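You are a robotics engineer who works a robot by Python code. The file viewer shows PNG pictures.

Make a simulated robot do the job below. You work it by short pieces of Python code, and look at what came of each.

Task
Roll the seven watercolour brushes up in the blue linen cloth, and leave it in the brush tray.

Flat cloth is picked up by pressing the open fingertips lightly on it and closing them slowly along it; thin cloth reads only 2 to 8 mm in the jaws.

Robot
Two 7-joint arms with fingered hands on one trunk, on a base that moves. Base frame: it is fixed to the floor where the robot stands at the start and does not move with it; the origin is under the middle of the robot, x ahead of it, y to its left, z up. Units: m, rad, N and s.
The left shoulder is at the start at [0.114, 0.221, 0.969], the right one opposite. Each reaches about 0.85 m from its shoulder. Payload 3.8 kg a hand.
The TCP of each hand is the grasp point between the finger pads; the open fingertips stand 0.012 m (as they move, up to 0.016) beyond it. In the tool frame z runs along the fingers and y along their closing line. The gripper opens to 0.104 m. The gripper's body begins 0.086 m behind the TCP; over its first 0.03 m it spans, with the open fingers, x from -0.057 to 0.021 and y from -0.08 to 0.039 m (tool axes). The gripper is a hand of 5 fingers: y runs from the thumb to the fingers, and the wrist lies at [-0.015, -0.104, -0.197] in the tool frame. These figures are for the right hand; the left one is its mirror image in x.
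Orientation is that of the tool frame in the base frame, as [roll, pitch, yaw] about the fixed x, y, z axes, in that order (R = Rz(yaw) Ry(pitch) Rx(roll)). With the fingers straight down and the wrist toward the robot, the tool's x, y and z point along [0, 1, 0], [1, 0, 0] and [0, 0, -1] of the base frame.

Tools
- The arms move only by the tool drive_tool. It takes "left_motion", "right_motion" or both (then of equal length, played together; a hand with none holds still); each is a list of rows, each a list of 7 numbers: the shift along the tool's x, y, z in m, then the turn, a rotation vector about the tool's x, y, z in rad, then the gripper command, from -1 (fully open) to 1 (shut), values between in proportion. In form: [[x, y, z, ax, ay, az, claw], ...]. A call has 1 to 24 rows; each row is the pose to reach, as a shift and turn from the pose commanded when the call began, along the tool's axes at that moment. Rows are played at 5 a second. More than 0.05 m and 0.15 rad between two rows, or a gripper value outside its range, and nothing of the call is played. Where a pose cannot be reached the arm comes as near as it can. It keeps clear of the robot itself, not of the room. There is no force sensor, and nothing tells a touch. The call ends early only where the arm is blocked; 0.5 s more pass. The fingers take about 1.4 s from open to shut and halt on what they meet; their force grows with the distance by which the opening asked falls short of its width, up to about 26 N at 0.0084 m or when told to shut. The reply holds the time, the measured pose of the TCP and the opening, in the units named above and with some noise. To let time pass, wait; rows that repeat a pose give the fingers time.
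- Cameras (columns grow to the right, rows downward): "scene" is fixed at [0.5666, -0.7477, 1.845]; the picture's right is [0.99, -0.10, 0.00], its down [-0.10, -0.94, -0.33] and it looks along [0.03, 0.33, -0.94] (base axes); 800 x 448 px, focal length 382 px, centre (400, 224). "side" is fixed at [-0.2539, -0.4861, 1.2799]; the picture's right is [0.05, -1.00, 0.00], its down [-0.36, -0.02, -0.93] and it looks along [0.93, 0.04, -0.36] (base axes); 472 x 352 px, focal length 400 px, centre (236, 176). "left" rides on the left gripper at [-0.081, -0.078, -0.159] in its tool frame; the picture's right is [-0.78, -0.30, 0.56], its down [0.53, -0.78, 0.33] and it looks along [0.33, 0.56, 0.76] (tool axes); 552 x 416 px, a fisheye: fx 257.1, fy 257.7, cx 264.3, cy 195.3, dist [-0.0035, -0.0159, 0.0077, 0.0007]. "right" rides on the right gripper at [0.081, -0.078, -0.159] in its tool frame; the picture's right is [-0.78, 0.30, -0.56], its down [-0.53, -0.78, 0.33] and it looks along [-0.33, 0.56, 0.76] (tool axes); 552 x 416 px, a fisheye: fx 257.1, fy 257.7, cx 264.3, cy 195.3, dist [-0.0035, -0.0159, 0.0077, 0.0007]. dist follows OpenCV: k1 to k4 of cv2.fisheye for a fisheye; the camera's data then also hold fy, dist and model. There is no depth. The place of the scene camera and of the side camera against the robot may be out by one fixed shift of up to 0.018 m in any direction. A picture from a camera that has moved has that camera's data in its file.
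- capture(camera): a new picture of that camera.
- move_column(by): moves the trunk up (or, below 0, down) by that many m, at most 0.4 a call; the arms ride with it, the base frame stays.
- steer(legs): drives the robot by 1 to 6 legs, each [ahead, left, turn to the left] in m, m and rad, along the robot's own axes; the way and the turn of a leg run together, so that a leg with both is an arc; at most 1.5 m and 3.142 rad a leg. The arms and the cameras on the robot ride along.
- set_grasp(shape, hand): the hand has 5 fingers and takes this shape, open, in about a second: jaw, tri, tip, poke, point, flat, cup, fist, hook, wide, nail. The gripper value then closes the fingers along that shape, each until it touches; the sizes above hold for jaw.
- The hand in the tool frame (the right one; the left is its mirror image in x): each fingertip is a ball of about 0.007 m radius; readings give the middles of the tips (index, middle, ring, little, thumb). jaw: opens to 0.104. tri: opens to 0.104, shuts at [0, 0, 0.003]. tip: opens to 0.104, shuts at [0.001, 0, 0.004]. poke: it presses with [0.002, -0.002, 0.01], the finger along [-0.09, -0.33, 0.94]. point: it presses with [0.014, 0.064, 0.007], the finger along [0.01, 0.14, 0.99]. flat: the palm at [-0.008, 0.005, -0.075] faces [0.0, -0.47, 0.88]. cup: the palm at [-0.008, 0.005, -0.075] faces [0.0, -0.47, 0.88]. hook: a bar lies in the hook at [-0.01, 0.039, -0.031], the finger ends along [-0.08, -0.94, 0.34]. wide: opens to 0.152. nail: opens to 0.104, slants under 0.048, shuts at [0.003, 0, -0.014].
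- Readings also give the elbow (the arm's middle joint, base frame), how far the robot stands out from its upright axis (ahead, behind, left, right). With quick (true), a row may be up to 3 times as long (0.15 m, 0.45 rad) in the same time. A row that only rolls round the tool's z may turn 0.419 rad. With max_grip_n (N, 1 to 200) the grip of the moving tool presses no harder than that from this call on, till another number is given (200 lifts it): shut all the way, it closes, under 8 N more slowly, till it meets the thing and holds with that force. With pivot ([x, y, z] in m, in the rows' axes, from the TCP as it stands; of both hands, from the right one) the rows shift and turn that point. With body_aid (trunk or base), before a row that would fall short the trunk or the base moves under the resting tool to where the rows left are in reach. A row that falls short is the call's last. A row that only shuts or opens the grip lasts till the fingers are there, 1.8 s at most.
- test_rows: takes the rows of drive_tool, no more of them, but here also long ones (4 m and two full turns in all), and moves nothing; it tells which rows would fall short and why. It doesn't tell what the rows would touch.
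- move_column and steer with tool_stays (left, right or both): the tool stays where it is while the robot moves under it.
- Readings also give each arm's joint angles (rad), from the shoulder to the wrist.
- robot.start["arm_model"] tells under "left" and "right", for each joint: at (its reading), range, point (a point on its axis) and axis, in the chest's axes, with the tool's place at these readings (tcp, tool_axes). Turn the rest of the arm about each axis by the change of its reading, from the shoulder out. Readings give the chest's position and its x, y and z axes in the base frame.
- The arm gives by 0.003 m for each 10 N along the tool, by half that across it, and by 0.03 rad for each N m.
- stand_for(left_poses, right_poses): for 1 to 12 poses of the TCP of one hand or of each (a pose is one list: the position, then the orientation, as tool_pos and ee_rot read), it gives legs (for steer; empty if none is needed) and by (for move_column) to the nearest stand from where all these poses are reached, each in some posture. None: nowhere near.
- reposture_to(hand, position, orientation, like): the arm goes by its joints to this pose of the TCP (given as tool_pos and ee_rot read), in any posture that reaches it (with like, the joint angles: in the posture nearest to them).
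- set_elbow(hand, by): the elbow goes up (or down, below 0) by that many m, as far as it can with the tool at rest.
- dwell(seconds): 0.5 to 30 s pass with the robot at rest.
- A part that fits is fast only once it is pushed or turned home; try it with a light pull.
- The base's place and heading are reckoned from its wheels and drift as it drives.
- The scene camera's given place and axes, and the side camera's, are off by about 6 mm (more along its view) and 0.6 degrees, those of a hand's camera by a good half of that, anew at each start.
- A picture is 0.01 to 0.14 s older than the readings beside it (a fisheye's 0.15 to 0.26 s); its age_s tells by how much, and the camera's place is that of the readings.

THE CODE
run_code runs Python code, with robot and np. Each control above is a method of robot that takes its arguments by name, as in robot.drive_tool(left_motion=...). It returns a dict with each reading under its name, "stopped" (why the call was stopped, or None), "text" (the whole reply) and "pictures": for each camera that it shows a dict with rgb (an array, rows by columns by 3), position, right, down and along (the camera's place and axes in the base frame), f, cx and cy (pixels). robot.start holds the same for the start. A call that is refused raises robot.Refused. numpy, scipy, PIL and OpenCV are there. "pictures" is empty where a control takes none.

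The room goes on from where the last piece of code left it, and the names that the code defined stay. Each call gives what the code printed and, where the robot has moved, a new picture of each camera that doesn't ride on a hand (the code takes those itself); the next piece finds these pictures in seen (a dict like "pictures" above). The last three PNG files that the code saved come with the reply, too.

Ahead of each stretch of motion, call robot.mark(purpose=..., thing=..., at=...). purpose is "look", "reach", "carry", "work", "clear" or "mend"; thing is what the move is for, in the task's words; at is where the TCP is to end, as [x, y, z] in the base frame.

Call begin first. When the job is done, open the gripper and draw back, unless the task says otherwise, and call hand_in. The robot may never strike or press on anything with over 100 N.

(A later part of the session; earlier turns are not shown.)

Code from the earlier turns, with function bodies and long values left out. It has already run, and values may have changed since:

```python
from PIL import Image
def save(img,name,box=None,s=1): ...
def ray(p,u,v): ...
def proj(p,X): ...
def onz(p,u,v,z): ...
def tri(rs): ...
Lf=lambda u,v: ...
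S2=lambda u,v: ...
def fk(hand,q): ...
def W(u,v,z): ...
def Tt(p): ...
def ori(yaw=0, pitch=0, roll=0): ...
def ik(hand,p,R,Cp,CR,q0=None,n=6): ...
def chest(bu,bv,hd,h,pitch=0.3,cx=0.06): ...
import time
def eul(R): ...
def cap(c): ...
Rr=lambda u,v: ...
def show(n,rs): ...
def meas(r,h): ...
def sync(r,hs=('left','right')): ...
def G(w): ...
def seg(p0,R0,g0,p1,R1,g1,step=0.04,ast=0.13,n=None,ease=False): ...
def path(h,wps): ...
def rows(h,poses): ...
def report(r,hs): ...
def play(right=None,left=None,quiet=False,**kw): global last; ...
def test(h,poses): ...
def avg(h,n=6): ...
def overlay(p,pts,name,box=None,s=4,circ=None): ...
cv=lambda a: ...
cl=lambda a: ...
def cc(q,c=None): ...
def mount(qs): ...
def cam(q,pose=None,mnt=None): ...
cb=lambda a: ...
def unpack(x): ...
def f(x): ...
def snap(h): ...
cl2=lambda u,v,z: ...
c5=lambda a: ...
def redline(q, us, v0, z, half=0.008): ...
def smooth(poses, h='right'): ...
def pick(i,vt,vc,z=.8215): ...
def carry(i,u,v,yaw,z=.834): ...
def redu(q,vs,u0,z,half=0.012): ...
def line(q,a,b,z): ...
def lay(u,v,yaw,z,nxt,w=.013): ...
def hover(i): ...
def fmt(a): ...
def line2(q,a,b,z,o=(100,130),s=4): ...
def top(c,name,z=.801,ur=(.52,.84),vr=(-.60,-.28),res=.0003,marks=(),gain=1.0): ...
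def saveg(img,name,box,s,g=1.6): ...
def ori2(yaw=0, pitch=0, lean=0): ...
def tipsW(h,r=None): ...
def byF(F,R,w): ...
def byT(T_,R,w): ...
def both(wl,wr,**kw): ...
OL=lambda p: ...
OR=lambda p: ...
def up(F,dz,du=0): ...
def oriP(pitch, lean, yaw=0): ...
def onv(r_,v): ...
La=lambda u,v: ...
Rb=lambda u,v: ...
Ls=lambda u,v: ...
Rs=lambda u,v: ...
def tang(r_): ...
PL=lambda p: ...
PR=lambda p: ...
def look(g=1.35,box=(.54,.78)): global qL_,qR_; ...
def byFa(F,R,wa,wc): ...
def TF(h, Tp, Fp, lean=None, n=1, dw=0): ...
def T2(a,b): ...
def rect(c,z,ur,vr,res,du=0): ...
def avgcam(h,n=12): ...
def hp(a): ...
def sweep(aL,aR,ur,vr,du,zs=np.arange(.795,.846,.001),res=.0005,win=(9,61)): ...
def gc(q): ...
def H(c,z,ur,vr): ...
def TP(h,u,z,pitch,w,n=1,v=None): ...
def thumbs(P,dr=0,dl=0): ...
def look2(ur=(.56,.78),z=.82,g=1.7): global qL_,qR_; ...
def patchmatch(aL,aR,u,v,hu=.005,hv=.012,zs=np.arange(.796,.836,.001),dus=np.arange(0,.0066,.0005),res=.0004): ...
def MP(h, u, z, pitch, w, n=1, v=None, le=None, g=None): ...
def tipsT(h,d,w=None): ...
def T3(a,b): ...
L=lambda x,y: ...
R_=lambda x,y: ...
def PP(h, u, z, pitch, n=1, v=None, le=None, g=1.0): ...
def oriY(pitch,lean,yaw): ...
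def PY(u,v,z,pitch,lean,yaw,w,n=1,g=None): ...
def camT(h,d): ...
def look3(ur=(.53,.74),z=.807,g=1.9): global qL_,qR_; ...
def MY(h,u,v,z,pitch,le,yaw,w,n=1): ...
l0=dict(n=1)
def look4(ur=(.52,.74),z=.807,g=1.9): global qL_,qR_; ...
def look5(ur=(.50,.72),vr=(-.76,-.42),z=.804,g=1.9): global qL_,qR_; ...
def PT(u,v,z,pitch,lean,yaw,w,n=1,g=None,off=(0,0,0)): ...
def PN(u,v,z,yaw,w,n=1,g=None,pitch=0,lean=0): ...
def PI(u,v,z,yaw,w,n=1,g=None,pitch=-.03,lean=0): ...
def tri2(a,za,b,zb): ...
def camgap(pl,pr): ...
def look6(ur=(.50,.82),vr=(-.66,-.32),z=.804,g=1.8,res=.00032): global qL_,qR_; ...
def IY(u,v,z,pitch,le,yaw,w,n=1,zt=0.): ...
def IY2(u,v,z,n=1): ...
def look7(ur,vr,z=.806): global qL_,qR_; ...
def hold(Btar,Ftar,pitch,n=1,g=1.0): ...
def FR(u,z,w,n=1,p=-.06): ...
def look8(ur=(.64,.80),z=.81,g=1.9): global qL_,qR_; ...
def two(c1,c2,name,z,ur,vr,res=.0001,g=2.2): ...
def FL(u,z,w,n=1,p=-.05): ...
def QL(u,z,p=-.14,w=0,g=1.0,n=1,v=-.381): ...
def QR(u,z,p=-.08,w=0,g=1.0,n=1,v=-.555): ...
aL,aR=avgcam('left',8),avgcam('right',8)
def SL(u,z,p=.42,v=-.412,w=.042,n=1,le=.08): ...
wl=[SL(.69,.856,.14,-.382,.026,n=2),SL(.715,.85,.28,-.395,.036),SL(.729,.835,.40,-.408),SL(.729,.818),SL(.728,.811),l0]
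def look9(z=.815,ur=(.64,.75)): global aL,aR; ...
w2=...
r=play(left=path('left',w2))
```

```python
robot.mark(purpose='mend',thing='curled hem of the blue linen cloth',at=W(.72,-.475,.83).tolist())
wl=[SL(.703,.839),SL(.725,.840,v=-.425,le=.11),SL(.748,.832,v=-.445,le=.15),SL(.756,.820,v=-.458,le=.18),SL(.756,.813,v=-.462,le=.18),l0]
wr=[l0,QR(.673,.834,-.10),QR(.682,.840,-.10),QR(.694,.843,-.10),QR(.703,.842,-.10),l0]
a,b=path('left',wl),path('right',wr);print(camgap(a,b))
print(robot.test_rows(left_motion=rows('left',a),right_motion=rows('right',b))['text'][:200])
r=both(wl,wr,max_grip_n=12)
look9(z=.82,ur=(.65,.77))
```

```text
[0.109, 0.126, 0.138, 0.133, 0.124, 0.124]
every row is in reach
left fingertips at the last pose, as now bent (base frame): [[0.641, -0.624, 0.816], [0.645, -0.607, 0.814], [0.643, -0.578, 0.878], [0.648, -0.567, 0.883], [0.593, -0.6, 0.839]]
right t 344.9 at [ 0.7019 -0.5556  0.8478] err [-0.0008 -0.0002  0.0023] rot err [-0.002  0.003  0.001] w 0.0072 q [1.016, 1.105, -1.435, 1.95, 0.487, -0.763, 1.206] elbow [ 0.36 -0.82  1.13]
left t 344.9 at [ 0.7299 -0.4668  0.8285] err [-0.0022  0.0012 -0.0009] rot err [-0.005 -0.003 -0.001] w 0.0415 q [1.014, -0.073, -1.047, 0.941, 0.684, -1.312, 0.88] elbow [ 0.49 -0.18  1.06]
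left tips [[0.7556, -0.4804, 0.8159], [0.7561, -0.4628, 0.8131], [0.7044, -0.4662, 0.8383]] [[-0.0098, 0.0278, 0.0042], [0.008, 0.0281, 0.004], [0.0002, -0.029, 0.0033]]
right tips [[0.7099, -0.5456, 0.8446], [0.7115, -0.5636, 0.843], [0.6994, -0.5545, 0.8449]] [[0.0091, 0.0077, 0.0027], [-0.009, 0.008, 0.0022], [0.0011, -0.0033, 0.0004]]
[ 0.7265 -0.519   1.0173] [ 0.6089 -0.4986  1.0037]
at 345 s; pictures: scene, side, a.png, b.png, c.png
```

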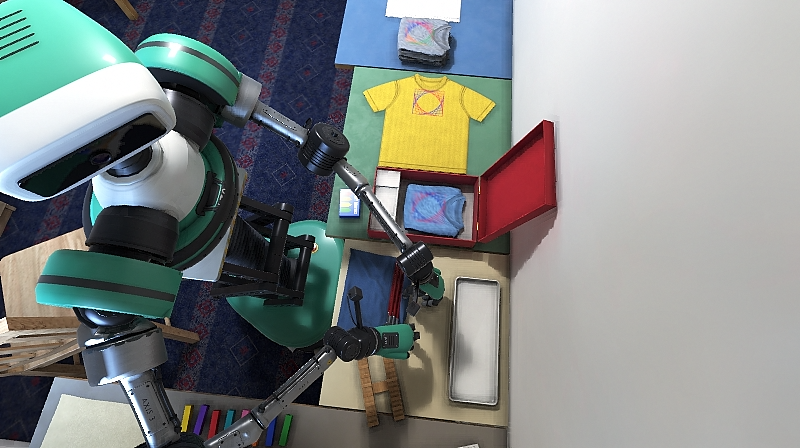

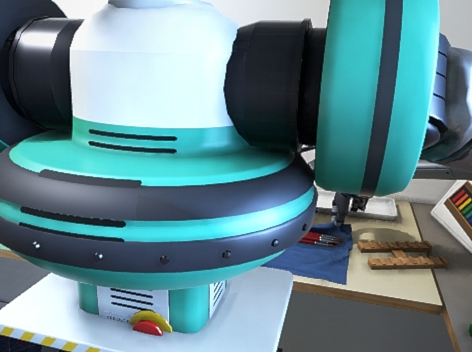

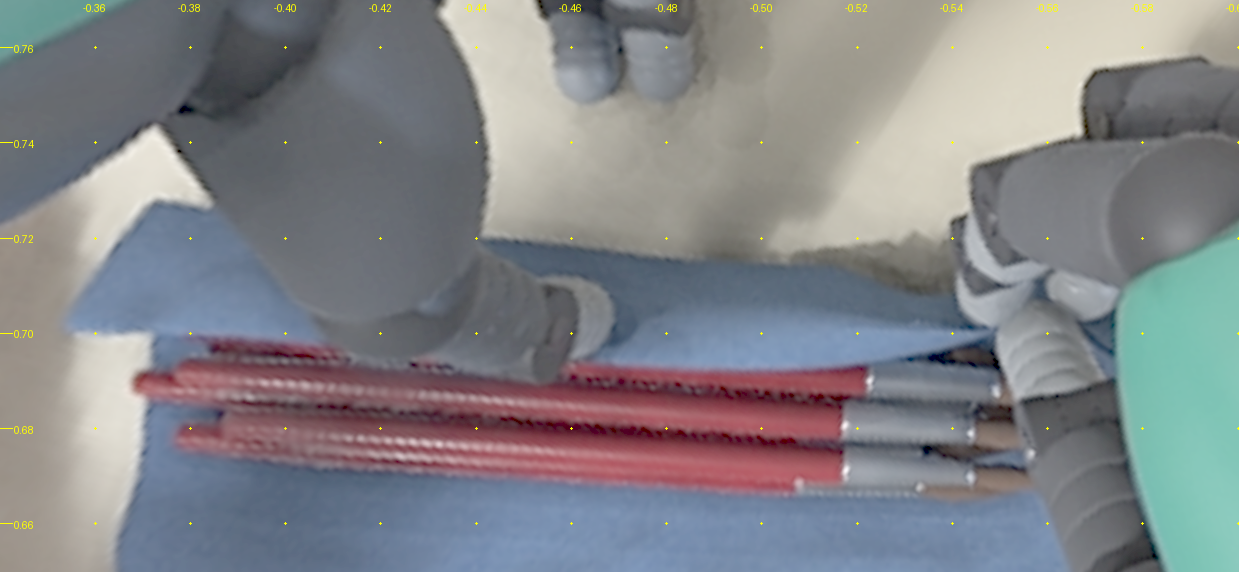

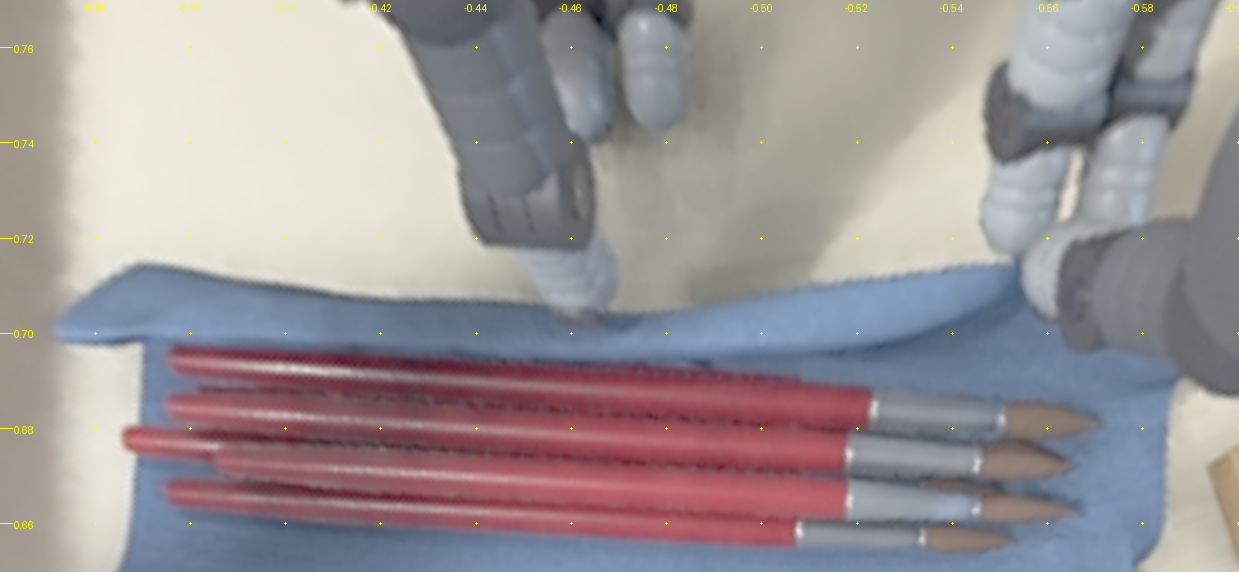

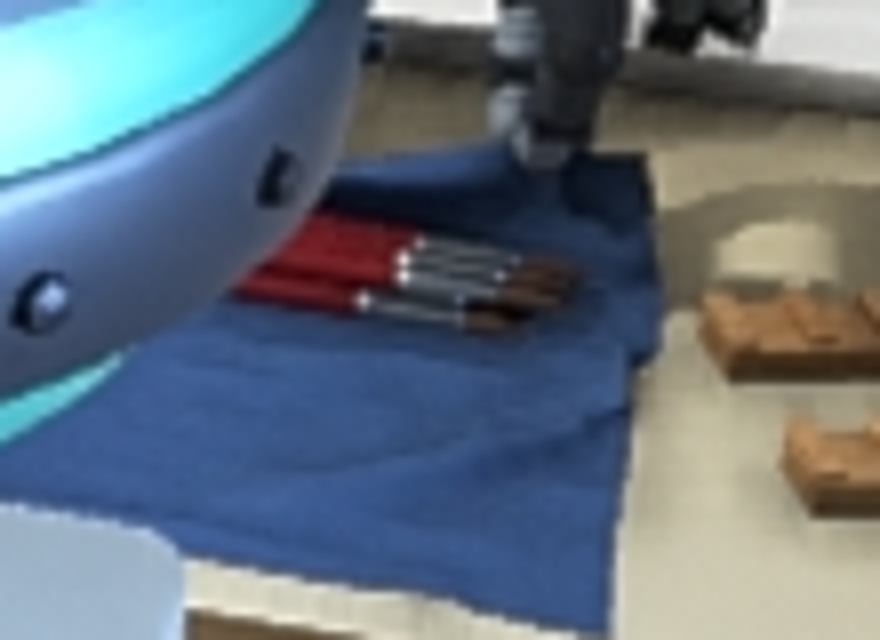

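```python
def SL(u,z,p=.55,v=-.505,w=.07,n=1,le=.27,yaw=-.15): return MY('left',u,v,z,p,le,yaw,w,n)
wl=[SL(.760,.813,.48,-.48,.058,le=.22,yaw=-.11),SL(.760,.812,.55,-.50),SL(.757,.811),l0]
wr=[PY(.705,-.555,.846,-.17,.19,.06,0,1,1.0),PY(.707,-.555,.849,-.24,.25,.06,0,1,1.0),PY(.708,-.555,.850,-.28,.28,.06,0,1,1.0),l0]
a,b=path('left',wl),path('right',wr);print(camgap(a,b))
a2=a+path('left',[SL(.715,.81,n=2),SL(.712,.825)]);b2=b+[b[-1]]*3
print(robot.test_rows(left_motion=rows('left',a2),right_motion=rows('right',b2))['text'][:600])
print(tipsT('left',wl[2]),tipsT('left',SL(.712,.81)),camT('left',SL(.712,.81)),camT('right',wr[2]))
```

```text
[0.142, 0.162, 0.164, 0.164]
every row is in reach
left fingertips at the last pose, as now bent (base frame): [[0.578, -0.652, 0.837], [0.582, -0.636, 0.833], [0.59, -0.605, 0.896], [0.596, -0.594, 0.9], [0.535, -0.627, 0.865]]
right fingertips at the last pose, as now bent (base frame): [[0.586, -0.682, 0.855], [0.585, -0.699, 0.851], [0.552, -0.729, 0.907], [0.548, -0.742, 0.908], [0.574, -0.689, 0.853]]
[[0.7569, -0.5221, 0.815], [0.757, -0.505, 0.811], [0.6867, -0.5027, 0.8577]] [[0.7119, -0.5221, 0.814], [0.712, -0.505, 0.81], [0.6417, -0.5027, 0.8567]] [ 0.698  -0.5464  1.0271] [ 0.5819 -0.5296  1.    ]
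at 345 s; pictures: scene, side
```

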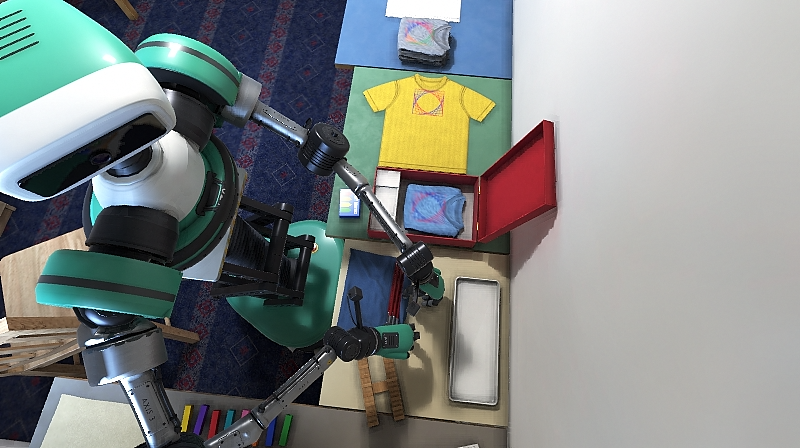

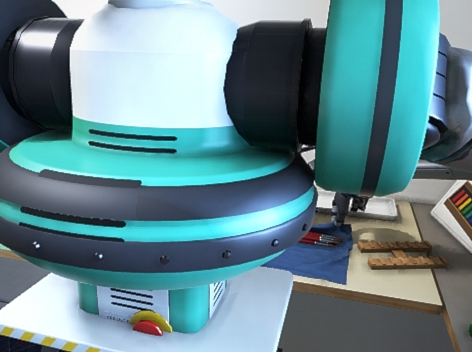

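```python
def SL(u,z,p=.55,v=-.505,w=.07,n=1,le=.12,yaw=-.15): return MY('left',u,v,z,p,le,yaw,w,n)
wl=[SL(.760,.813,.48,-.48,.058,le=.16,yaw=-.11),SL(.760,.812,.55,-.50),SL(.757,.811),l0]
a,b=path('left',wl),path('right',wr);print(camgap(a,b))
print(robot.test_rows(left_motion=rows('left',a),right_motion=rows('right',b))['text'][:100])
r=both(wl,wr,max_grip_n=12)
look9(z=.802,ur=(.65,.77))
```

```text
[0.141, 0.158, 0.16, 0.16]
every row is in reach
left fingertips at the last pose, as now bent (base frame): [[0.621, -0.662, 0
right t 346.4 at [ 0.7069 -0.5558  0.8531] err [-0.0002  0.0002 -0.0001] rot err [ 0.002 -0.001  0.001] w 0.0071 q [0.853, 1.189, -1.342, 1.955, 0.187, -0.48, 1.463] elbow [ 0.33 -0.83  1.13]
left t 346.4 at [ 0.7212 -0.5072  0.8395] err [-0.0017  0.001   0.0023] rot err [-0.009 -0.001  0.   ] w 0.068 q [1.335, -0.41, -1.593, 0.283, 1.414, -1.189, 0.653] elbow [ 0.48 -0.27  1.14]
left tips [[0.7558, -0.5227, 0.8131], [0.7576, -0.5059, 0.8113], [0.6855, -0.5026, 0.8569]] [[-0.0091, 0.0422, 0.0036], [0.0079, 0.0425, 0.0035], [0.0003, -0.0426, 0.003]]
right tips [[0.7133, -0.546, 0.8548], [0.7166, -0.5635, 0.851], [0.7039, -0.555, 0.8522]] [[0.0092, 0.0069, 0.003], [-0.009, 0.008, 0.0022], [0.0011, -0.0033, 0.0004]]
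[ 0.7346 -0.5721  1.0208] [ 0.586  -0.5282  1.0002]
at 348 s; pictures: scene, side, a.png, b.png, c.png
```

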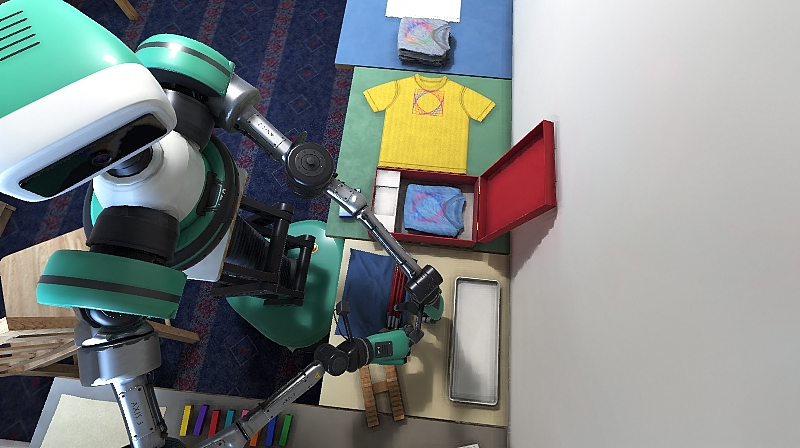

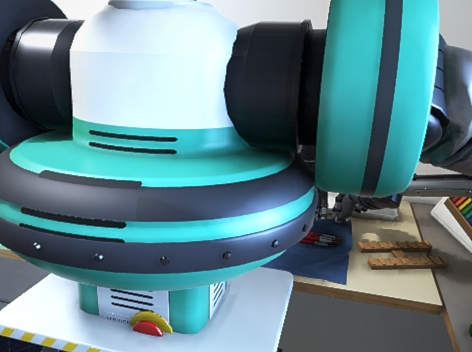

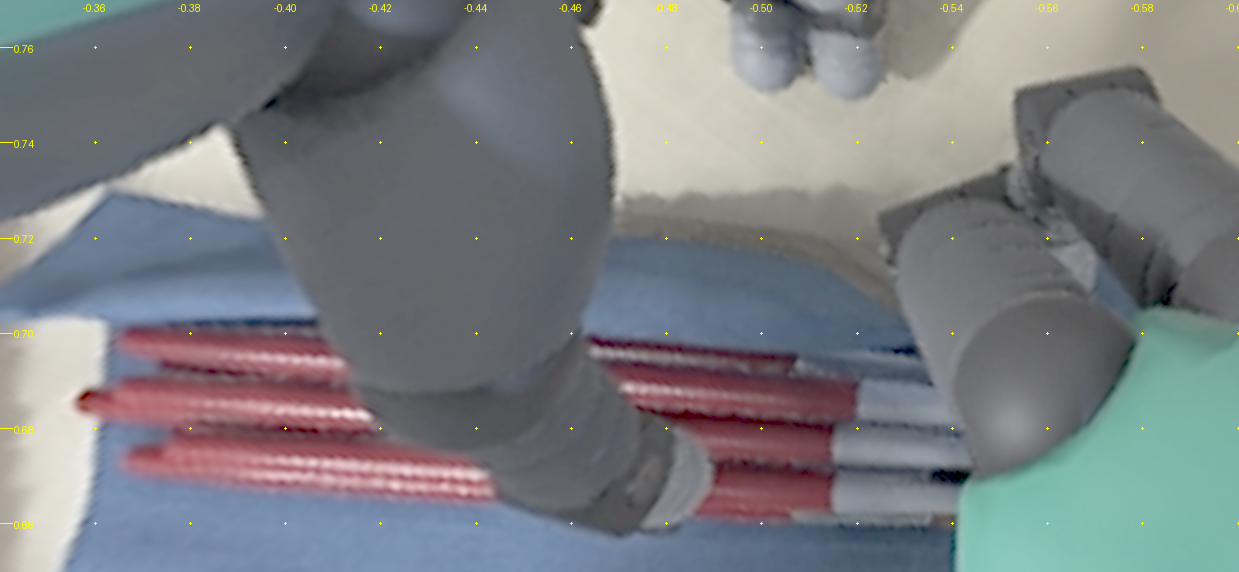

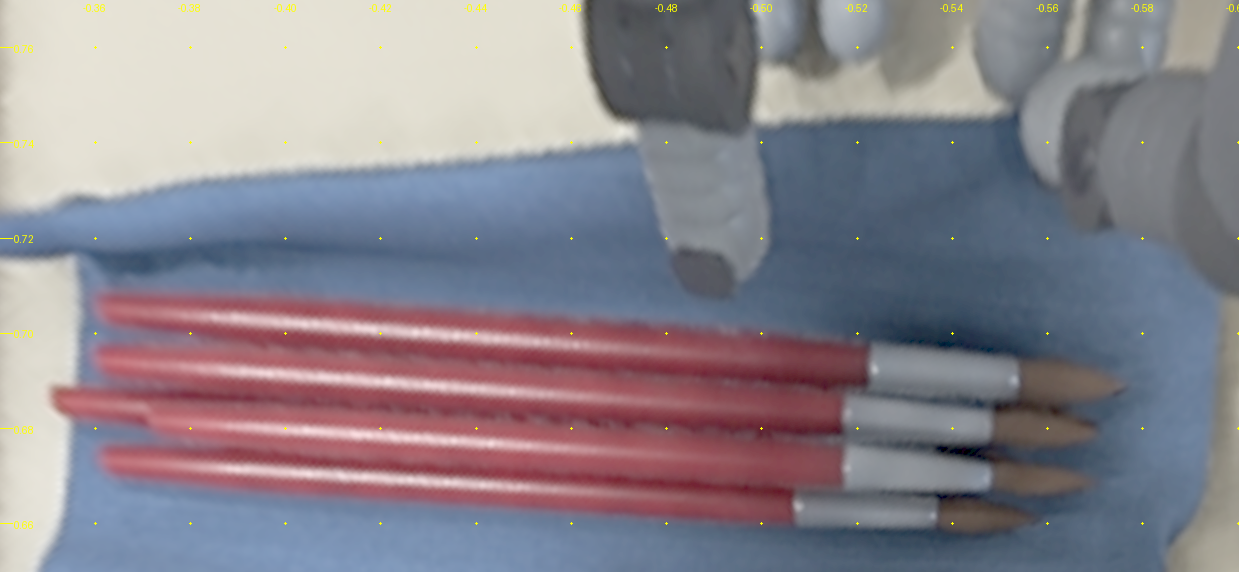

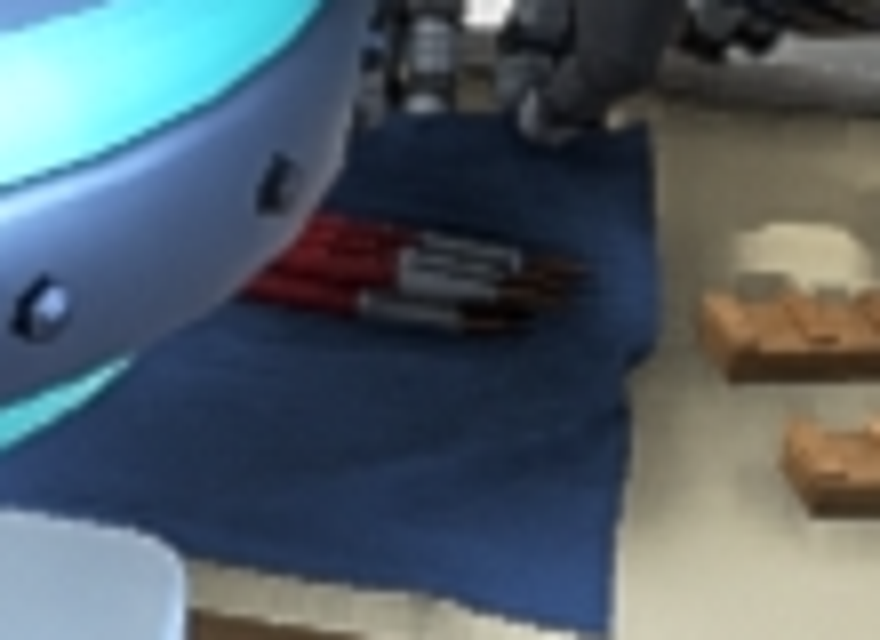

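```python
wl=[SL(.745,.8098,v=-.501),SL(.730,.8095,v=-.498),SL(.719,.8095,v=-.497),SL(.7135,.8105,v=-.497),SL(.7125,.817,v=-.497),SL(.712,.824,v=-.497),SL(.711,.830,v=-.497),l0]
a=path('left',wl);print(camgap(a,path('right',[l0])));test('left',a)
r=play(left=a);print(r['left_fingertips'])
look9(z=.83,ur=(.65,.77))
```

```text
[0.147, 0.132, 0.121, 0.116, 0.117, 0.118, 0.119, 0.119]
every row is in reach
left fingertips at the last pose, as now bent (base frame): [[0.589, -0.649, 0.832], [0.593, -0.632, 0.83], [0.59, -0.606, 0.904], [0.596, -0.595, 0.91], [0.524, -0.615, 0.876]]
left t 353.9 at [ 0.6757 -0.5005  0.8564] err [-0.0013 -0.0003  0.0002] rot err [-0.009 -0.001  0.   ] w 0.0684 q [1.365, -0.094, -1.621, 0.951, 1.326, -1.253, 1.019] elbow [ 0.52 -0.19  1.14]
[[-0.0091, 0.0422, 0.0036], [0.0079, 0.0425, 0.0035], [0.0248, -0.0075, -0.0552], [0.0357, -0.0082, -0.0621], [0.0003, -0.0426, 0.003]]
[ 0.6886 -0.5641  1.0398] [ 0.586  -0.5282  1.0002]
at 356 s; pictures: scene, side, a.png, b.png, c.png
```

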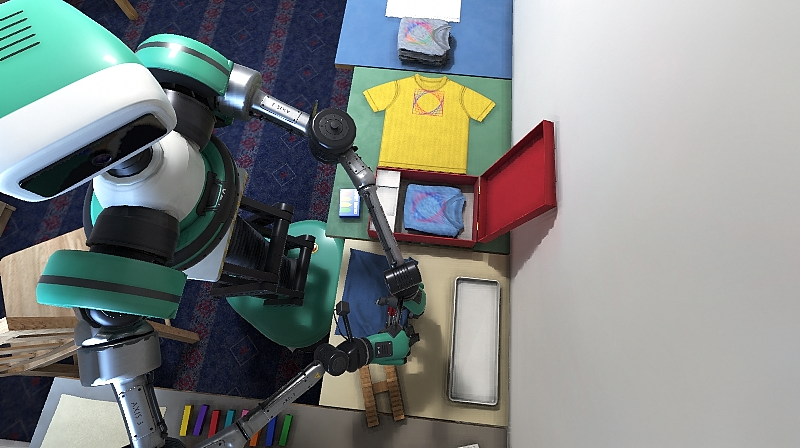

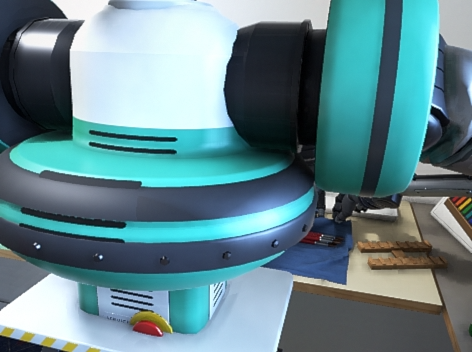

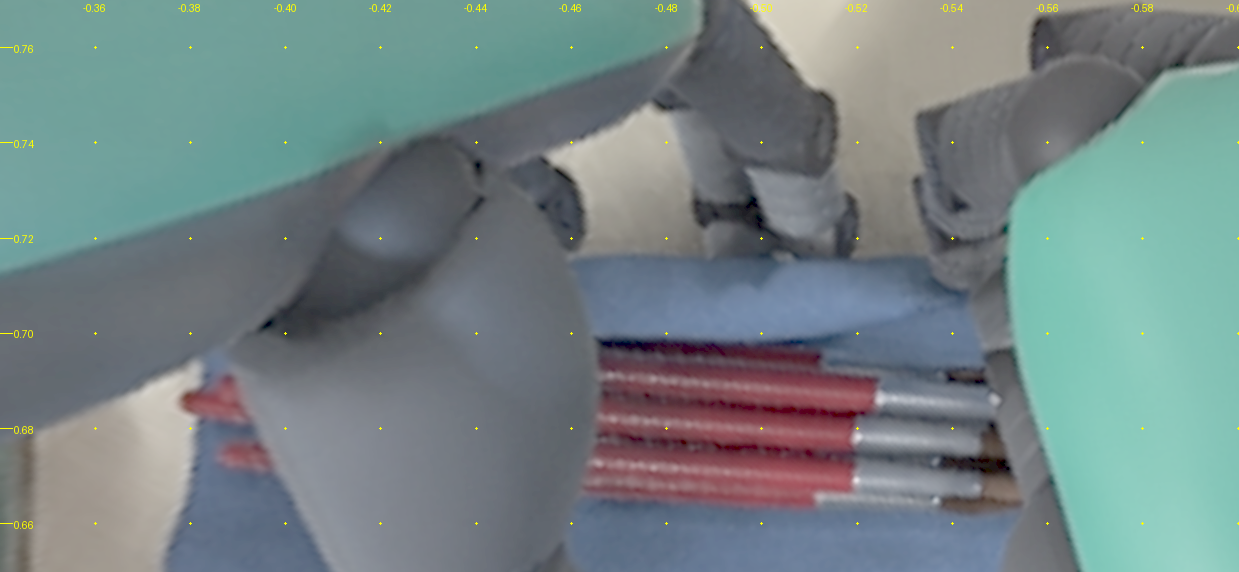

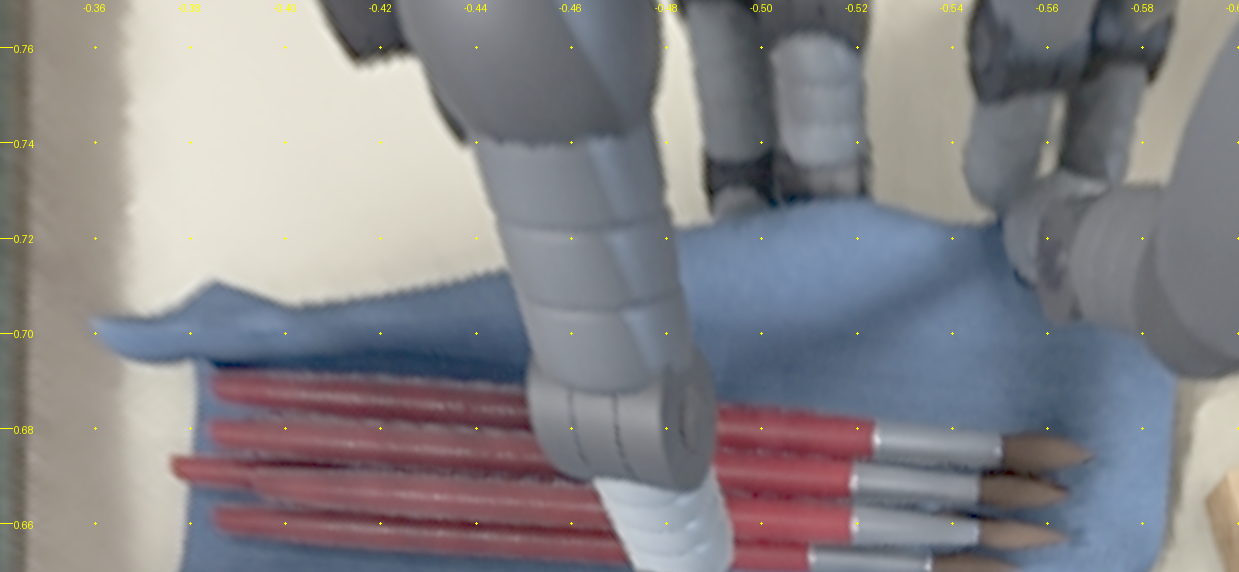

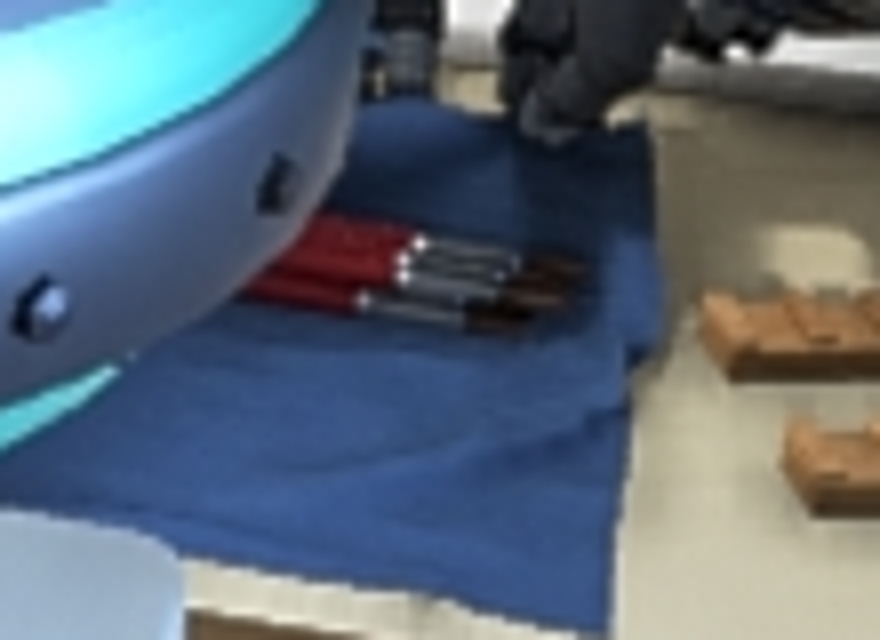

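```python
robot.mark(purpose='work',thing='fold the blue linen cloth over the brushes',at=W(.63,-.50,.857).tolist())
wr=[PY(.707,-.555,.850,-.28,.28,.06,.010),PY(.705,-.556,.852,-.27,.28,.06,.018),PY(.703,-.562,.866,-.22,.27,.06,.02),PY(.695,-.59,.876,-.16,.26,.06,.02),PY(.685,-.62,.88,-.10,.25,.06,.02),PY(.68,-.64,.88,-.06,.25,.06,.02),l0,l0,l0,l0]
wl=[l0,l0,SL(.709,.831,v=-.497),SL(.704,.832,v=-.497),SL(.697,.8325,v=-.497),SL(.689,.832,v=-.497),SL(.681,.831,v=-.497),SL(.673,.8305,v=-.497),SL(.667,.830,v=-.497),l0]
a,b=path('left',wl),path('right',wr);print(camgap(a,b))
print(robot.test_rows(left_motion=rows('left',a),right_motion=rows('right',b))['text'][:100])
r=both(wl,wr,max_grip_n=26)
look9(z=.82,ur=(.63,.75))
```

```text
[0.12, 0.119, 0.106, 0.094, 0.09, 0.089, 0.082, 0.076, 0.071, 0.071]
every row is in reach
left fingertips at the last pose, as now bent (base frame): [[0.545, -0.64, 0.
right t 357.8 at [ 0.6806 -0.6402  0.8833] err [ 0.0008  0.0007 -0.0001] rot err [0.001 0.006 0.   ] w 0.02 q [1.107, 1.401, -1.461, 1.962, 1.016, -0.51, 0.808] elbow [ 0.3  -0.85  1.18]
left t 357.8 at [ 0.6328 -0.4992  0.8563] err [-0.0002  0.001   0.0001] rot err [-0.009 -0.001  0.   ] w 0.0684 q [1.356, -0.002, -1.639, 1.204, 1.272, -1.278, 1.19] elbow [ 0.52 -0.16  1.14]
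left tips [[0.6658, -0.5147, 0.8321], [0.6676, -0.4979, 0.8303], [0.5955, -0.4946, 0.8759]] [[-0.0091, 0.0422, 0.0036], [0.0079, 0.0425, 0.0035], [0.0003, -0.0426, 0.003]]
right tips [[0.6962, -0.6305, 0.8829], [0.6975, -0.6477, 0.8784], [0.6623, -0.641, 0.8793]] [[0.0087, 0.0169, 0.0038], [-0.0091, 0.0169, 0.0039], [0.0001, -0.0177, 0.0032]]
[ 0.6446 -0.5641  1.0398] [ 0.5934 -0.6058  1.0517]
at 358 s; pictures: scene, side, a.png, b.png, c.png
```

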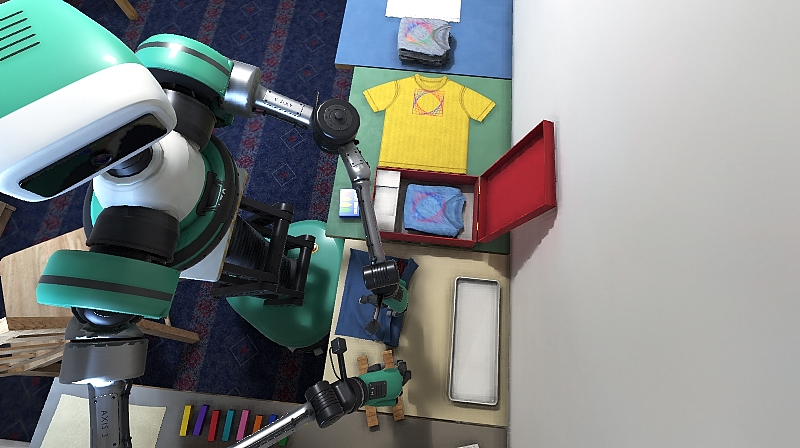

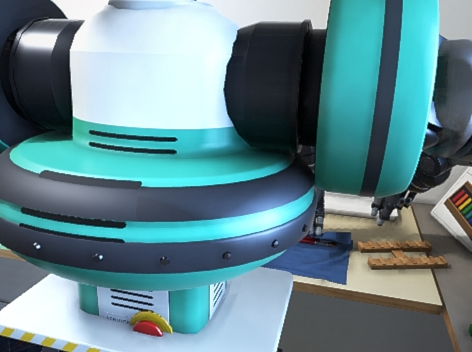

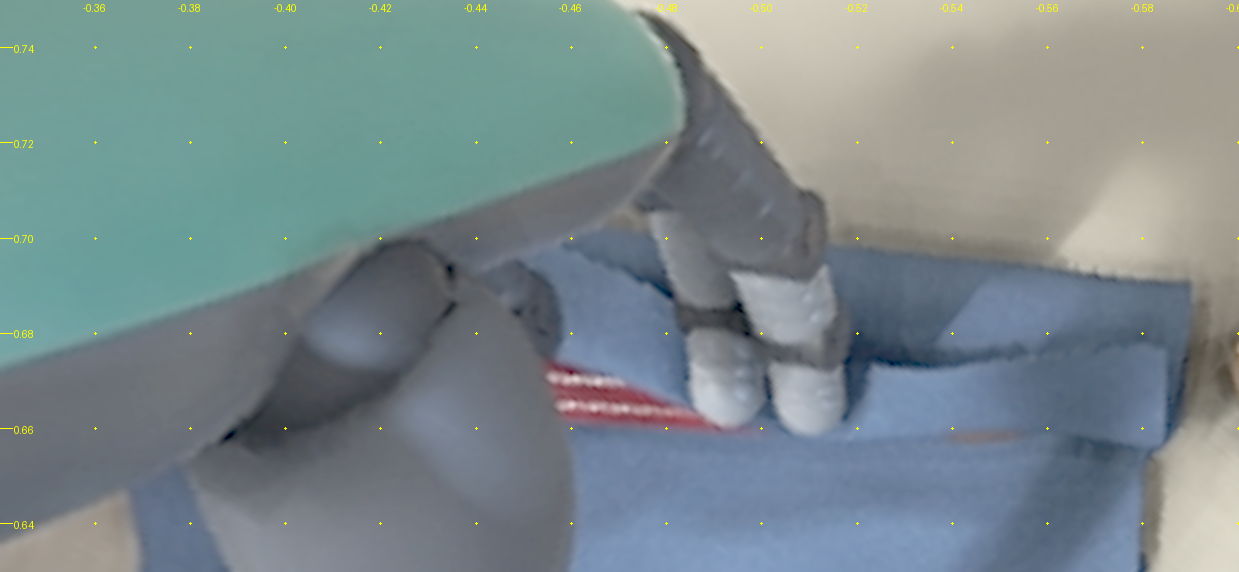

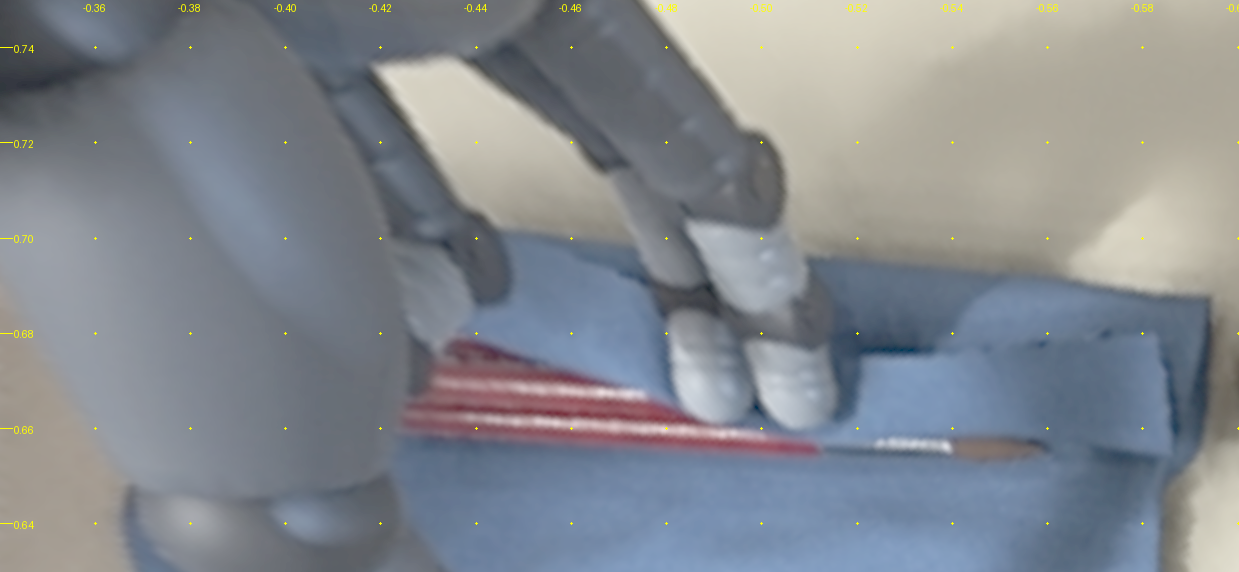

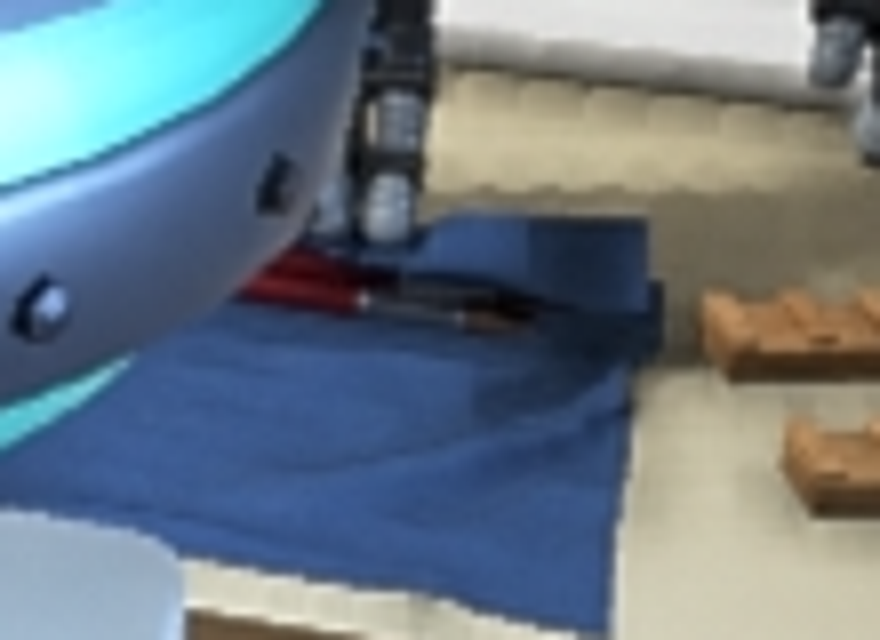

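```python
robot.mark(purpose='mend',thing='curled hem of the blue linen cloth',at=W(.68,-.548,.845).tolist())
def SR(u,z,p=.38,v=-.556,w=.055,n=1,le=.12,yaw=-.03): return MY('right',u,v,z,p,le,yaw,w,n)
wl=[SL(.667,.838,v=-.497),SL(.672,.85,v=-.485,p=.52),SL(.70,.858,v=-.42,p=.42,w=.055,n=3),SL(.72,.852,v=-.39,p=.38,w=.05,n=2),dict(n=3)]
wr=[dict(n=2),SR(.715,.872,.10,-.63,.03,n=2,le=.21,yaw=.03),SR(.715,.855,.26,-.585,.045,n=2,le=.16),SR(.710,.838,.38,-.559,n=2),SR(.706,.830,n=2)]
a,b=path('left',wl),path('right',wr);print(camgap(a,b))
print(robot.test_rows(left_motion=rows('left',a),right_motion=rows('right',b))['text'][:100])
if min(camgap(a,b))>.056:
    r=both(wl,wr,max_grip_n=26)
    look9(z=.825,ur=(.63,.75))
```

```text
[0.07, 0.078, 0.075, 0.075, 0.067, 0.053, 0.052, 0.037, 0.038, 0.039]
every row is in reach
left fingertips at the last pose, as now bent (base frame): [[0.628, -0.549, 0
at 358 s; pictures: scene, side
```

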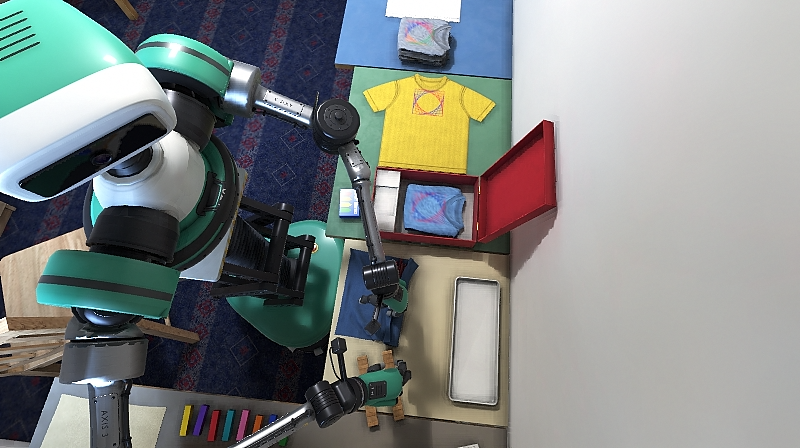

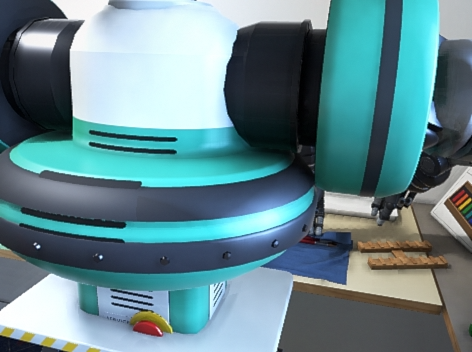

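```python
def SR(u,z,p=.38,v=-.556,w=.055,n=1,le=.2,yaw=.06): return MY('right',u,v,z,p,le,yaw,w,n)
wl=[SL(.667,.838,v=-.497),SL(.672,.85,v=-.485,p=.52,le=.14),SL(.70,.858,v=-.42,p=.42,w=.055,n=3,le=.2),SL(.718,.85,v=-.396,p=.38,w=.05,n=2,le=.2),dict(n=3)]
wr=[dict(n=2),SR(.715,.872,.10,-.63,.03,n=2,le=.24),SR(.715,.855,.26,-.585,.045,n=2,le=.22),SR(.710,.838,.38,-.559,n=2),SR(.706,.830,n=2)]
a,b=path('left',wl),path('right',wr);print(camgap(a,b))
if min(camgap(a,b))>.056:
    r=both(wl,wr,max_grip_n=26)
    look9(z=.825,ur=(.63,.75))
```

```text
[0.07, 0.081, 0.085, 0.094, 0.093, 0.08, 0.077, 0.061, 0.061, 0.061]
right t 360.7 at [ 0.6738 -0.5507  0.8474] err [-0.0019 -0.0007 -0.0007] rot err [-0.     0.002  0.003] w 0.0532 q [1.222, 0.988, -1.501, 1.737, 1.236, -1.023, 0.815] elbow [ 0.4  -0.8   1.15]
left t 360.7 at [ 0.6886 -0.4002  0.868 ] err [-0.001  -0.0006  0.0009] rot err [-0.002  0.002  0.002] w 0.0485 q [1.374, 0.368, -1.628, 1.491, 1.166, -1.122, 1.173] elbow [ 0.52 -0.06  1.14]
left tips [[0.7159, -0.4135, 0.8533], [0.7176, -0.3955, 0.8498], [0.6579, -0.396, 0.8771]] [[-0.0091, 0.0313, 0.0043], [0.0093, 0.0316, 0.0043], [-0.0006, -0.0333, 0.0027]]
right tips [[0.7069, -0.5385, 0.8332], [0.7068, -0.5562, 0.8302], [0.6423, -0.5518, 0.8583]] [[0.009, 0.0351, 0.0038], [-0.009, 0.0352, 0.0035], [-0.0004, -0.0348, 0.0029]]
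[ 0.6738 -0.4456  1.0557] [ 0.6674 -0.5016  1.0342]
at 361 s; pictures: scene, side, a.png, b.png, c.png
```

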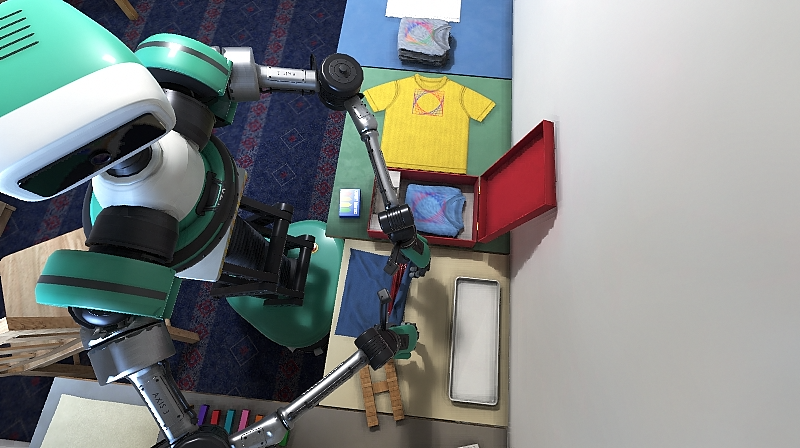

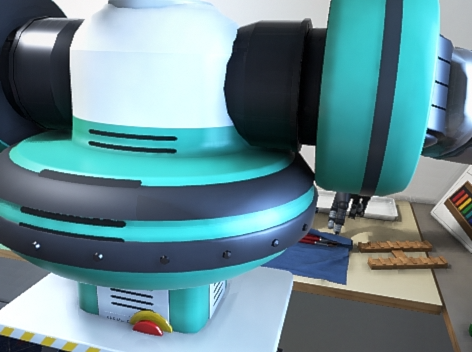

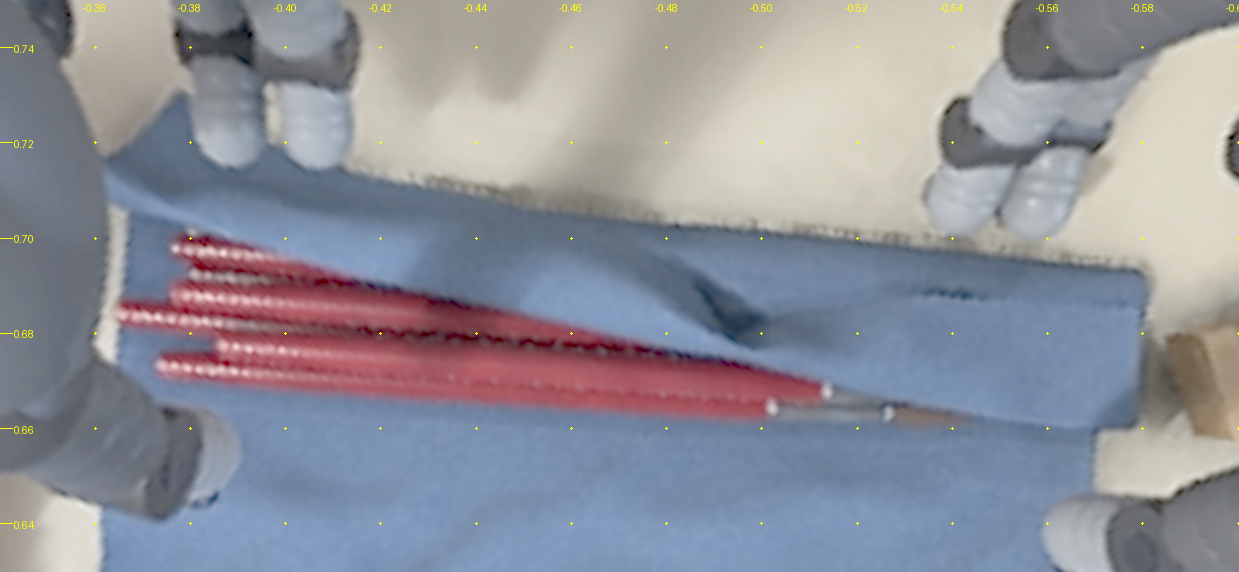

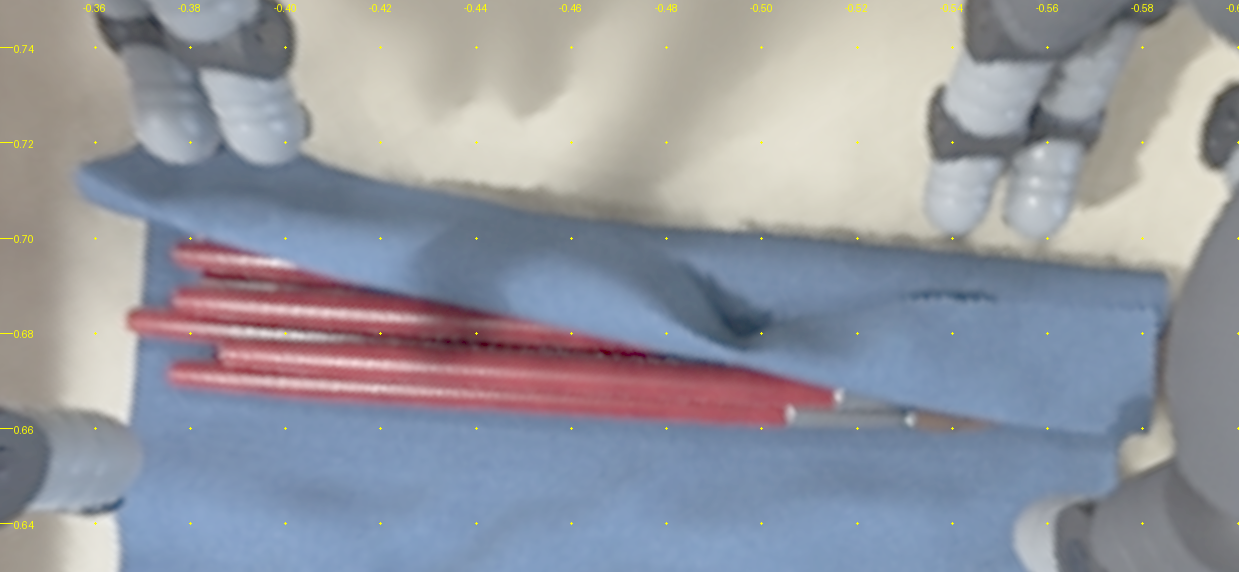

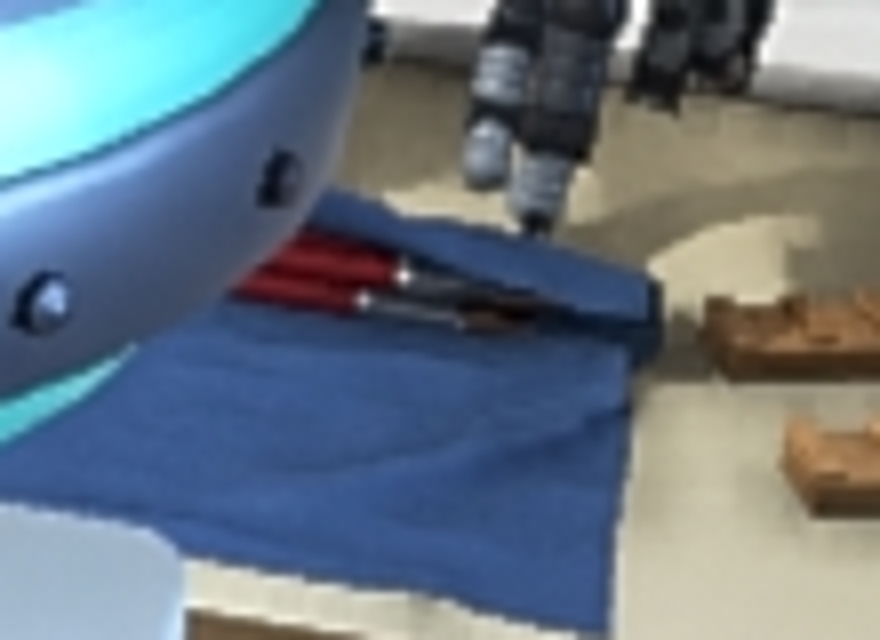

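```python
robot.mark(purpose='mend',thing='curled hem of the blue linen cloth',at=W(.714,-.373,.823).tolist())
def KL(u,z,w,p=.2,g=None,n=1,v=-.373,le=.1,yaw=-.14): return PY(u,v,z,p,-le,yaw,w,n,g)
wl=[KL(.70,.85,.04,.3,v=-.386,le=.15,n=1),KL(.711,.836,.036,.24,n=2),KL(.713,.824,.034,.24),KL(.714,.8205,.034,.24),l0]
a=path('left',wl);print(camgap(a,path('right',[l0])));test('left',a);print(tipsT('left',wl[-2]))
r=play(left=a)
look9(z=.82,ur=(.65,.77))
```

```text
[0.065, 0.068, 0.073, 0.077, 0.078, 0.078]
every row is in reach
left fingertips at the last pose, as now bent (base frame): [[0.648, -0.53, 0.814], [0.654, -0.513, 0.812], [0.638, -0.484, 0.877], [0.643, -0.472, 0.882], [0.592, -0.5, 0.829]]
[[0.7359, -0.385, 0.8152], [0.738, -0.3676, 0.8135], [0.691, -0.3697, 0.8267]]
left t 362.3 at [ 0.7143 -0.3713  0.8235] err [-0.0006  0.0014 -0.0004] rot err [-0.001 -0.001 -0.   ] w 0.0327 q [1.354, 0.377, -1.731, 1.464, 0.969, -1.025, 1.216] elbow [ 0.51 -0.05  1.14]
[ 0.67   -0.4318  1.0039] [ 0.6674 -0.5016  1.0342]
at 362 s; pictures: scene, side, a.png, b.png, c.png
```

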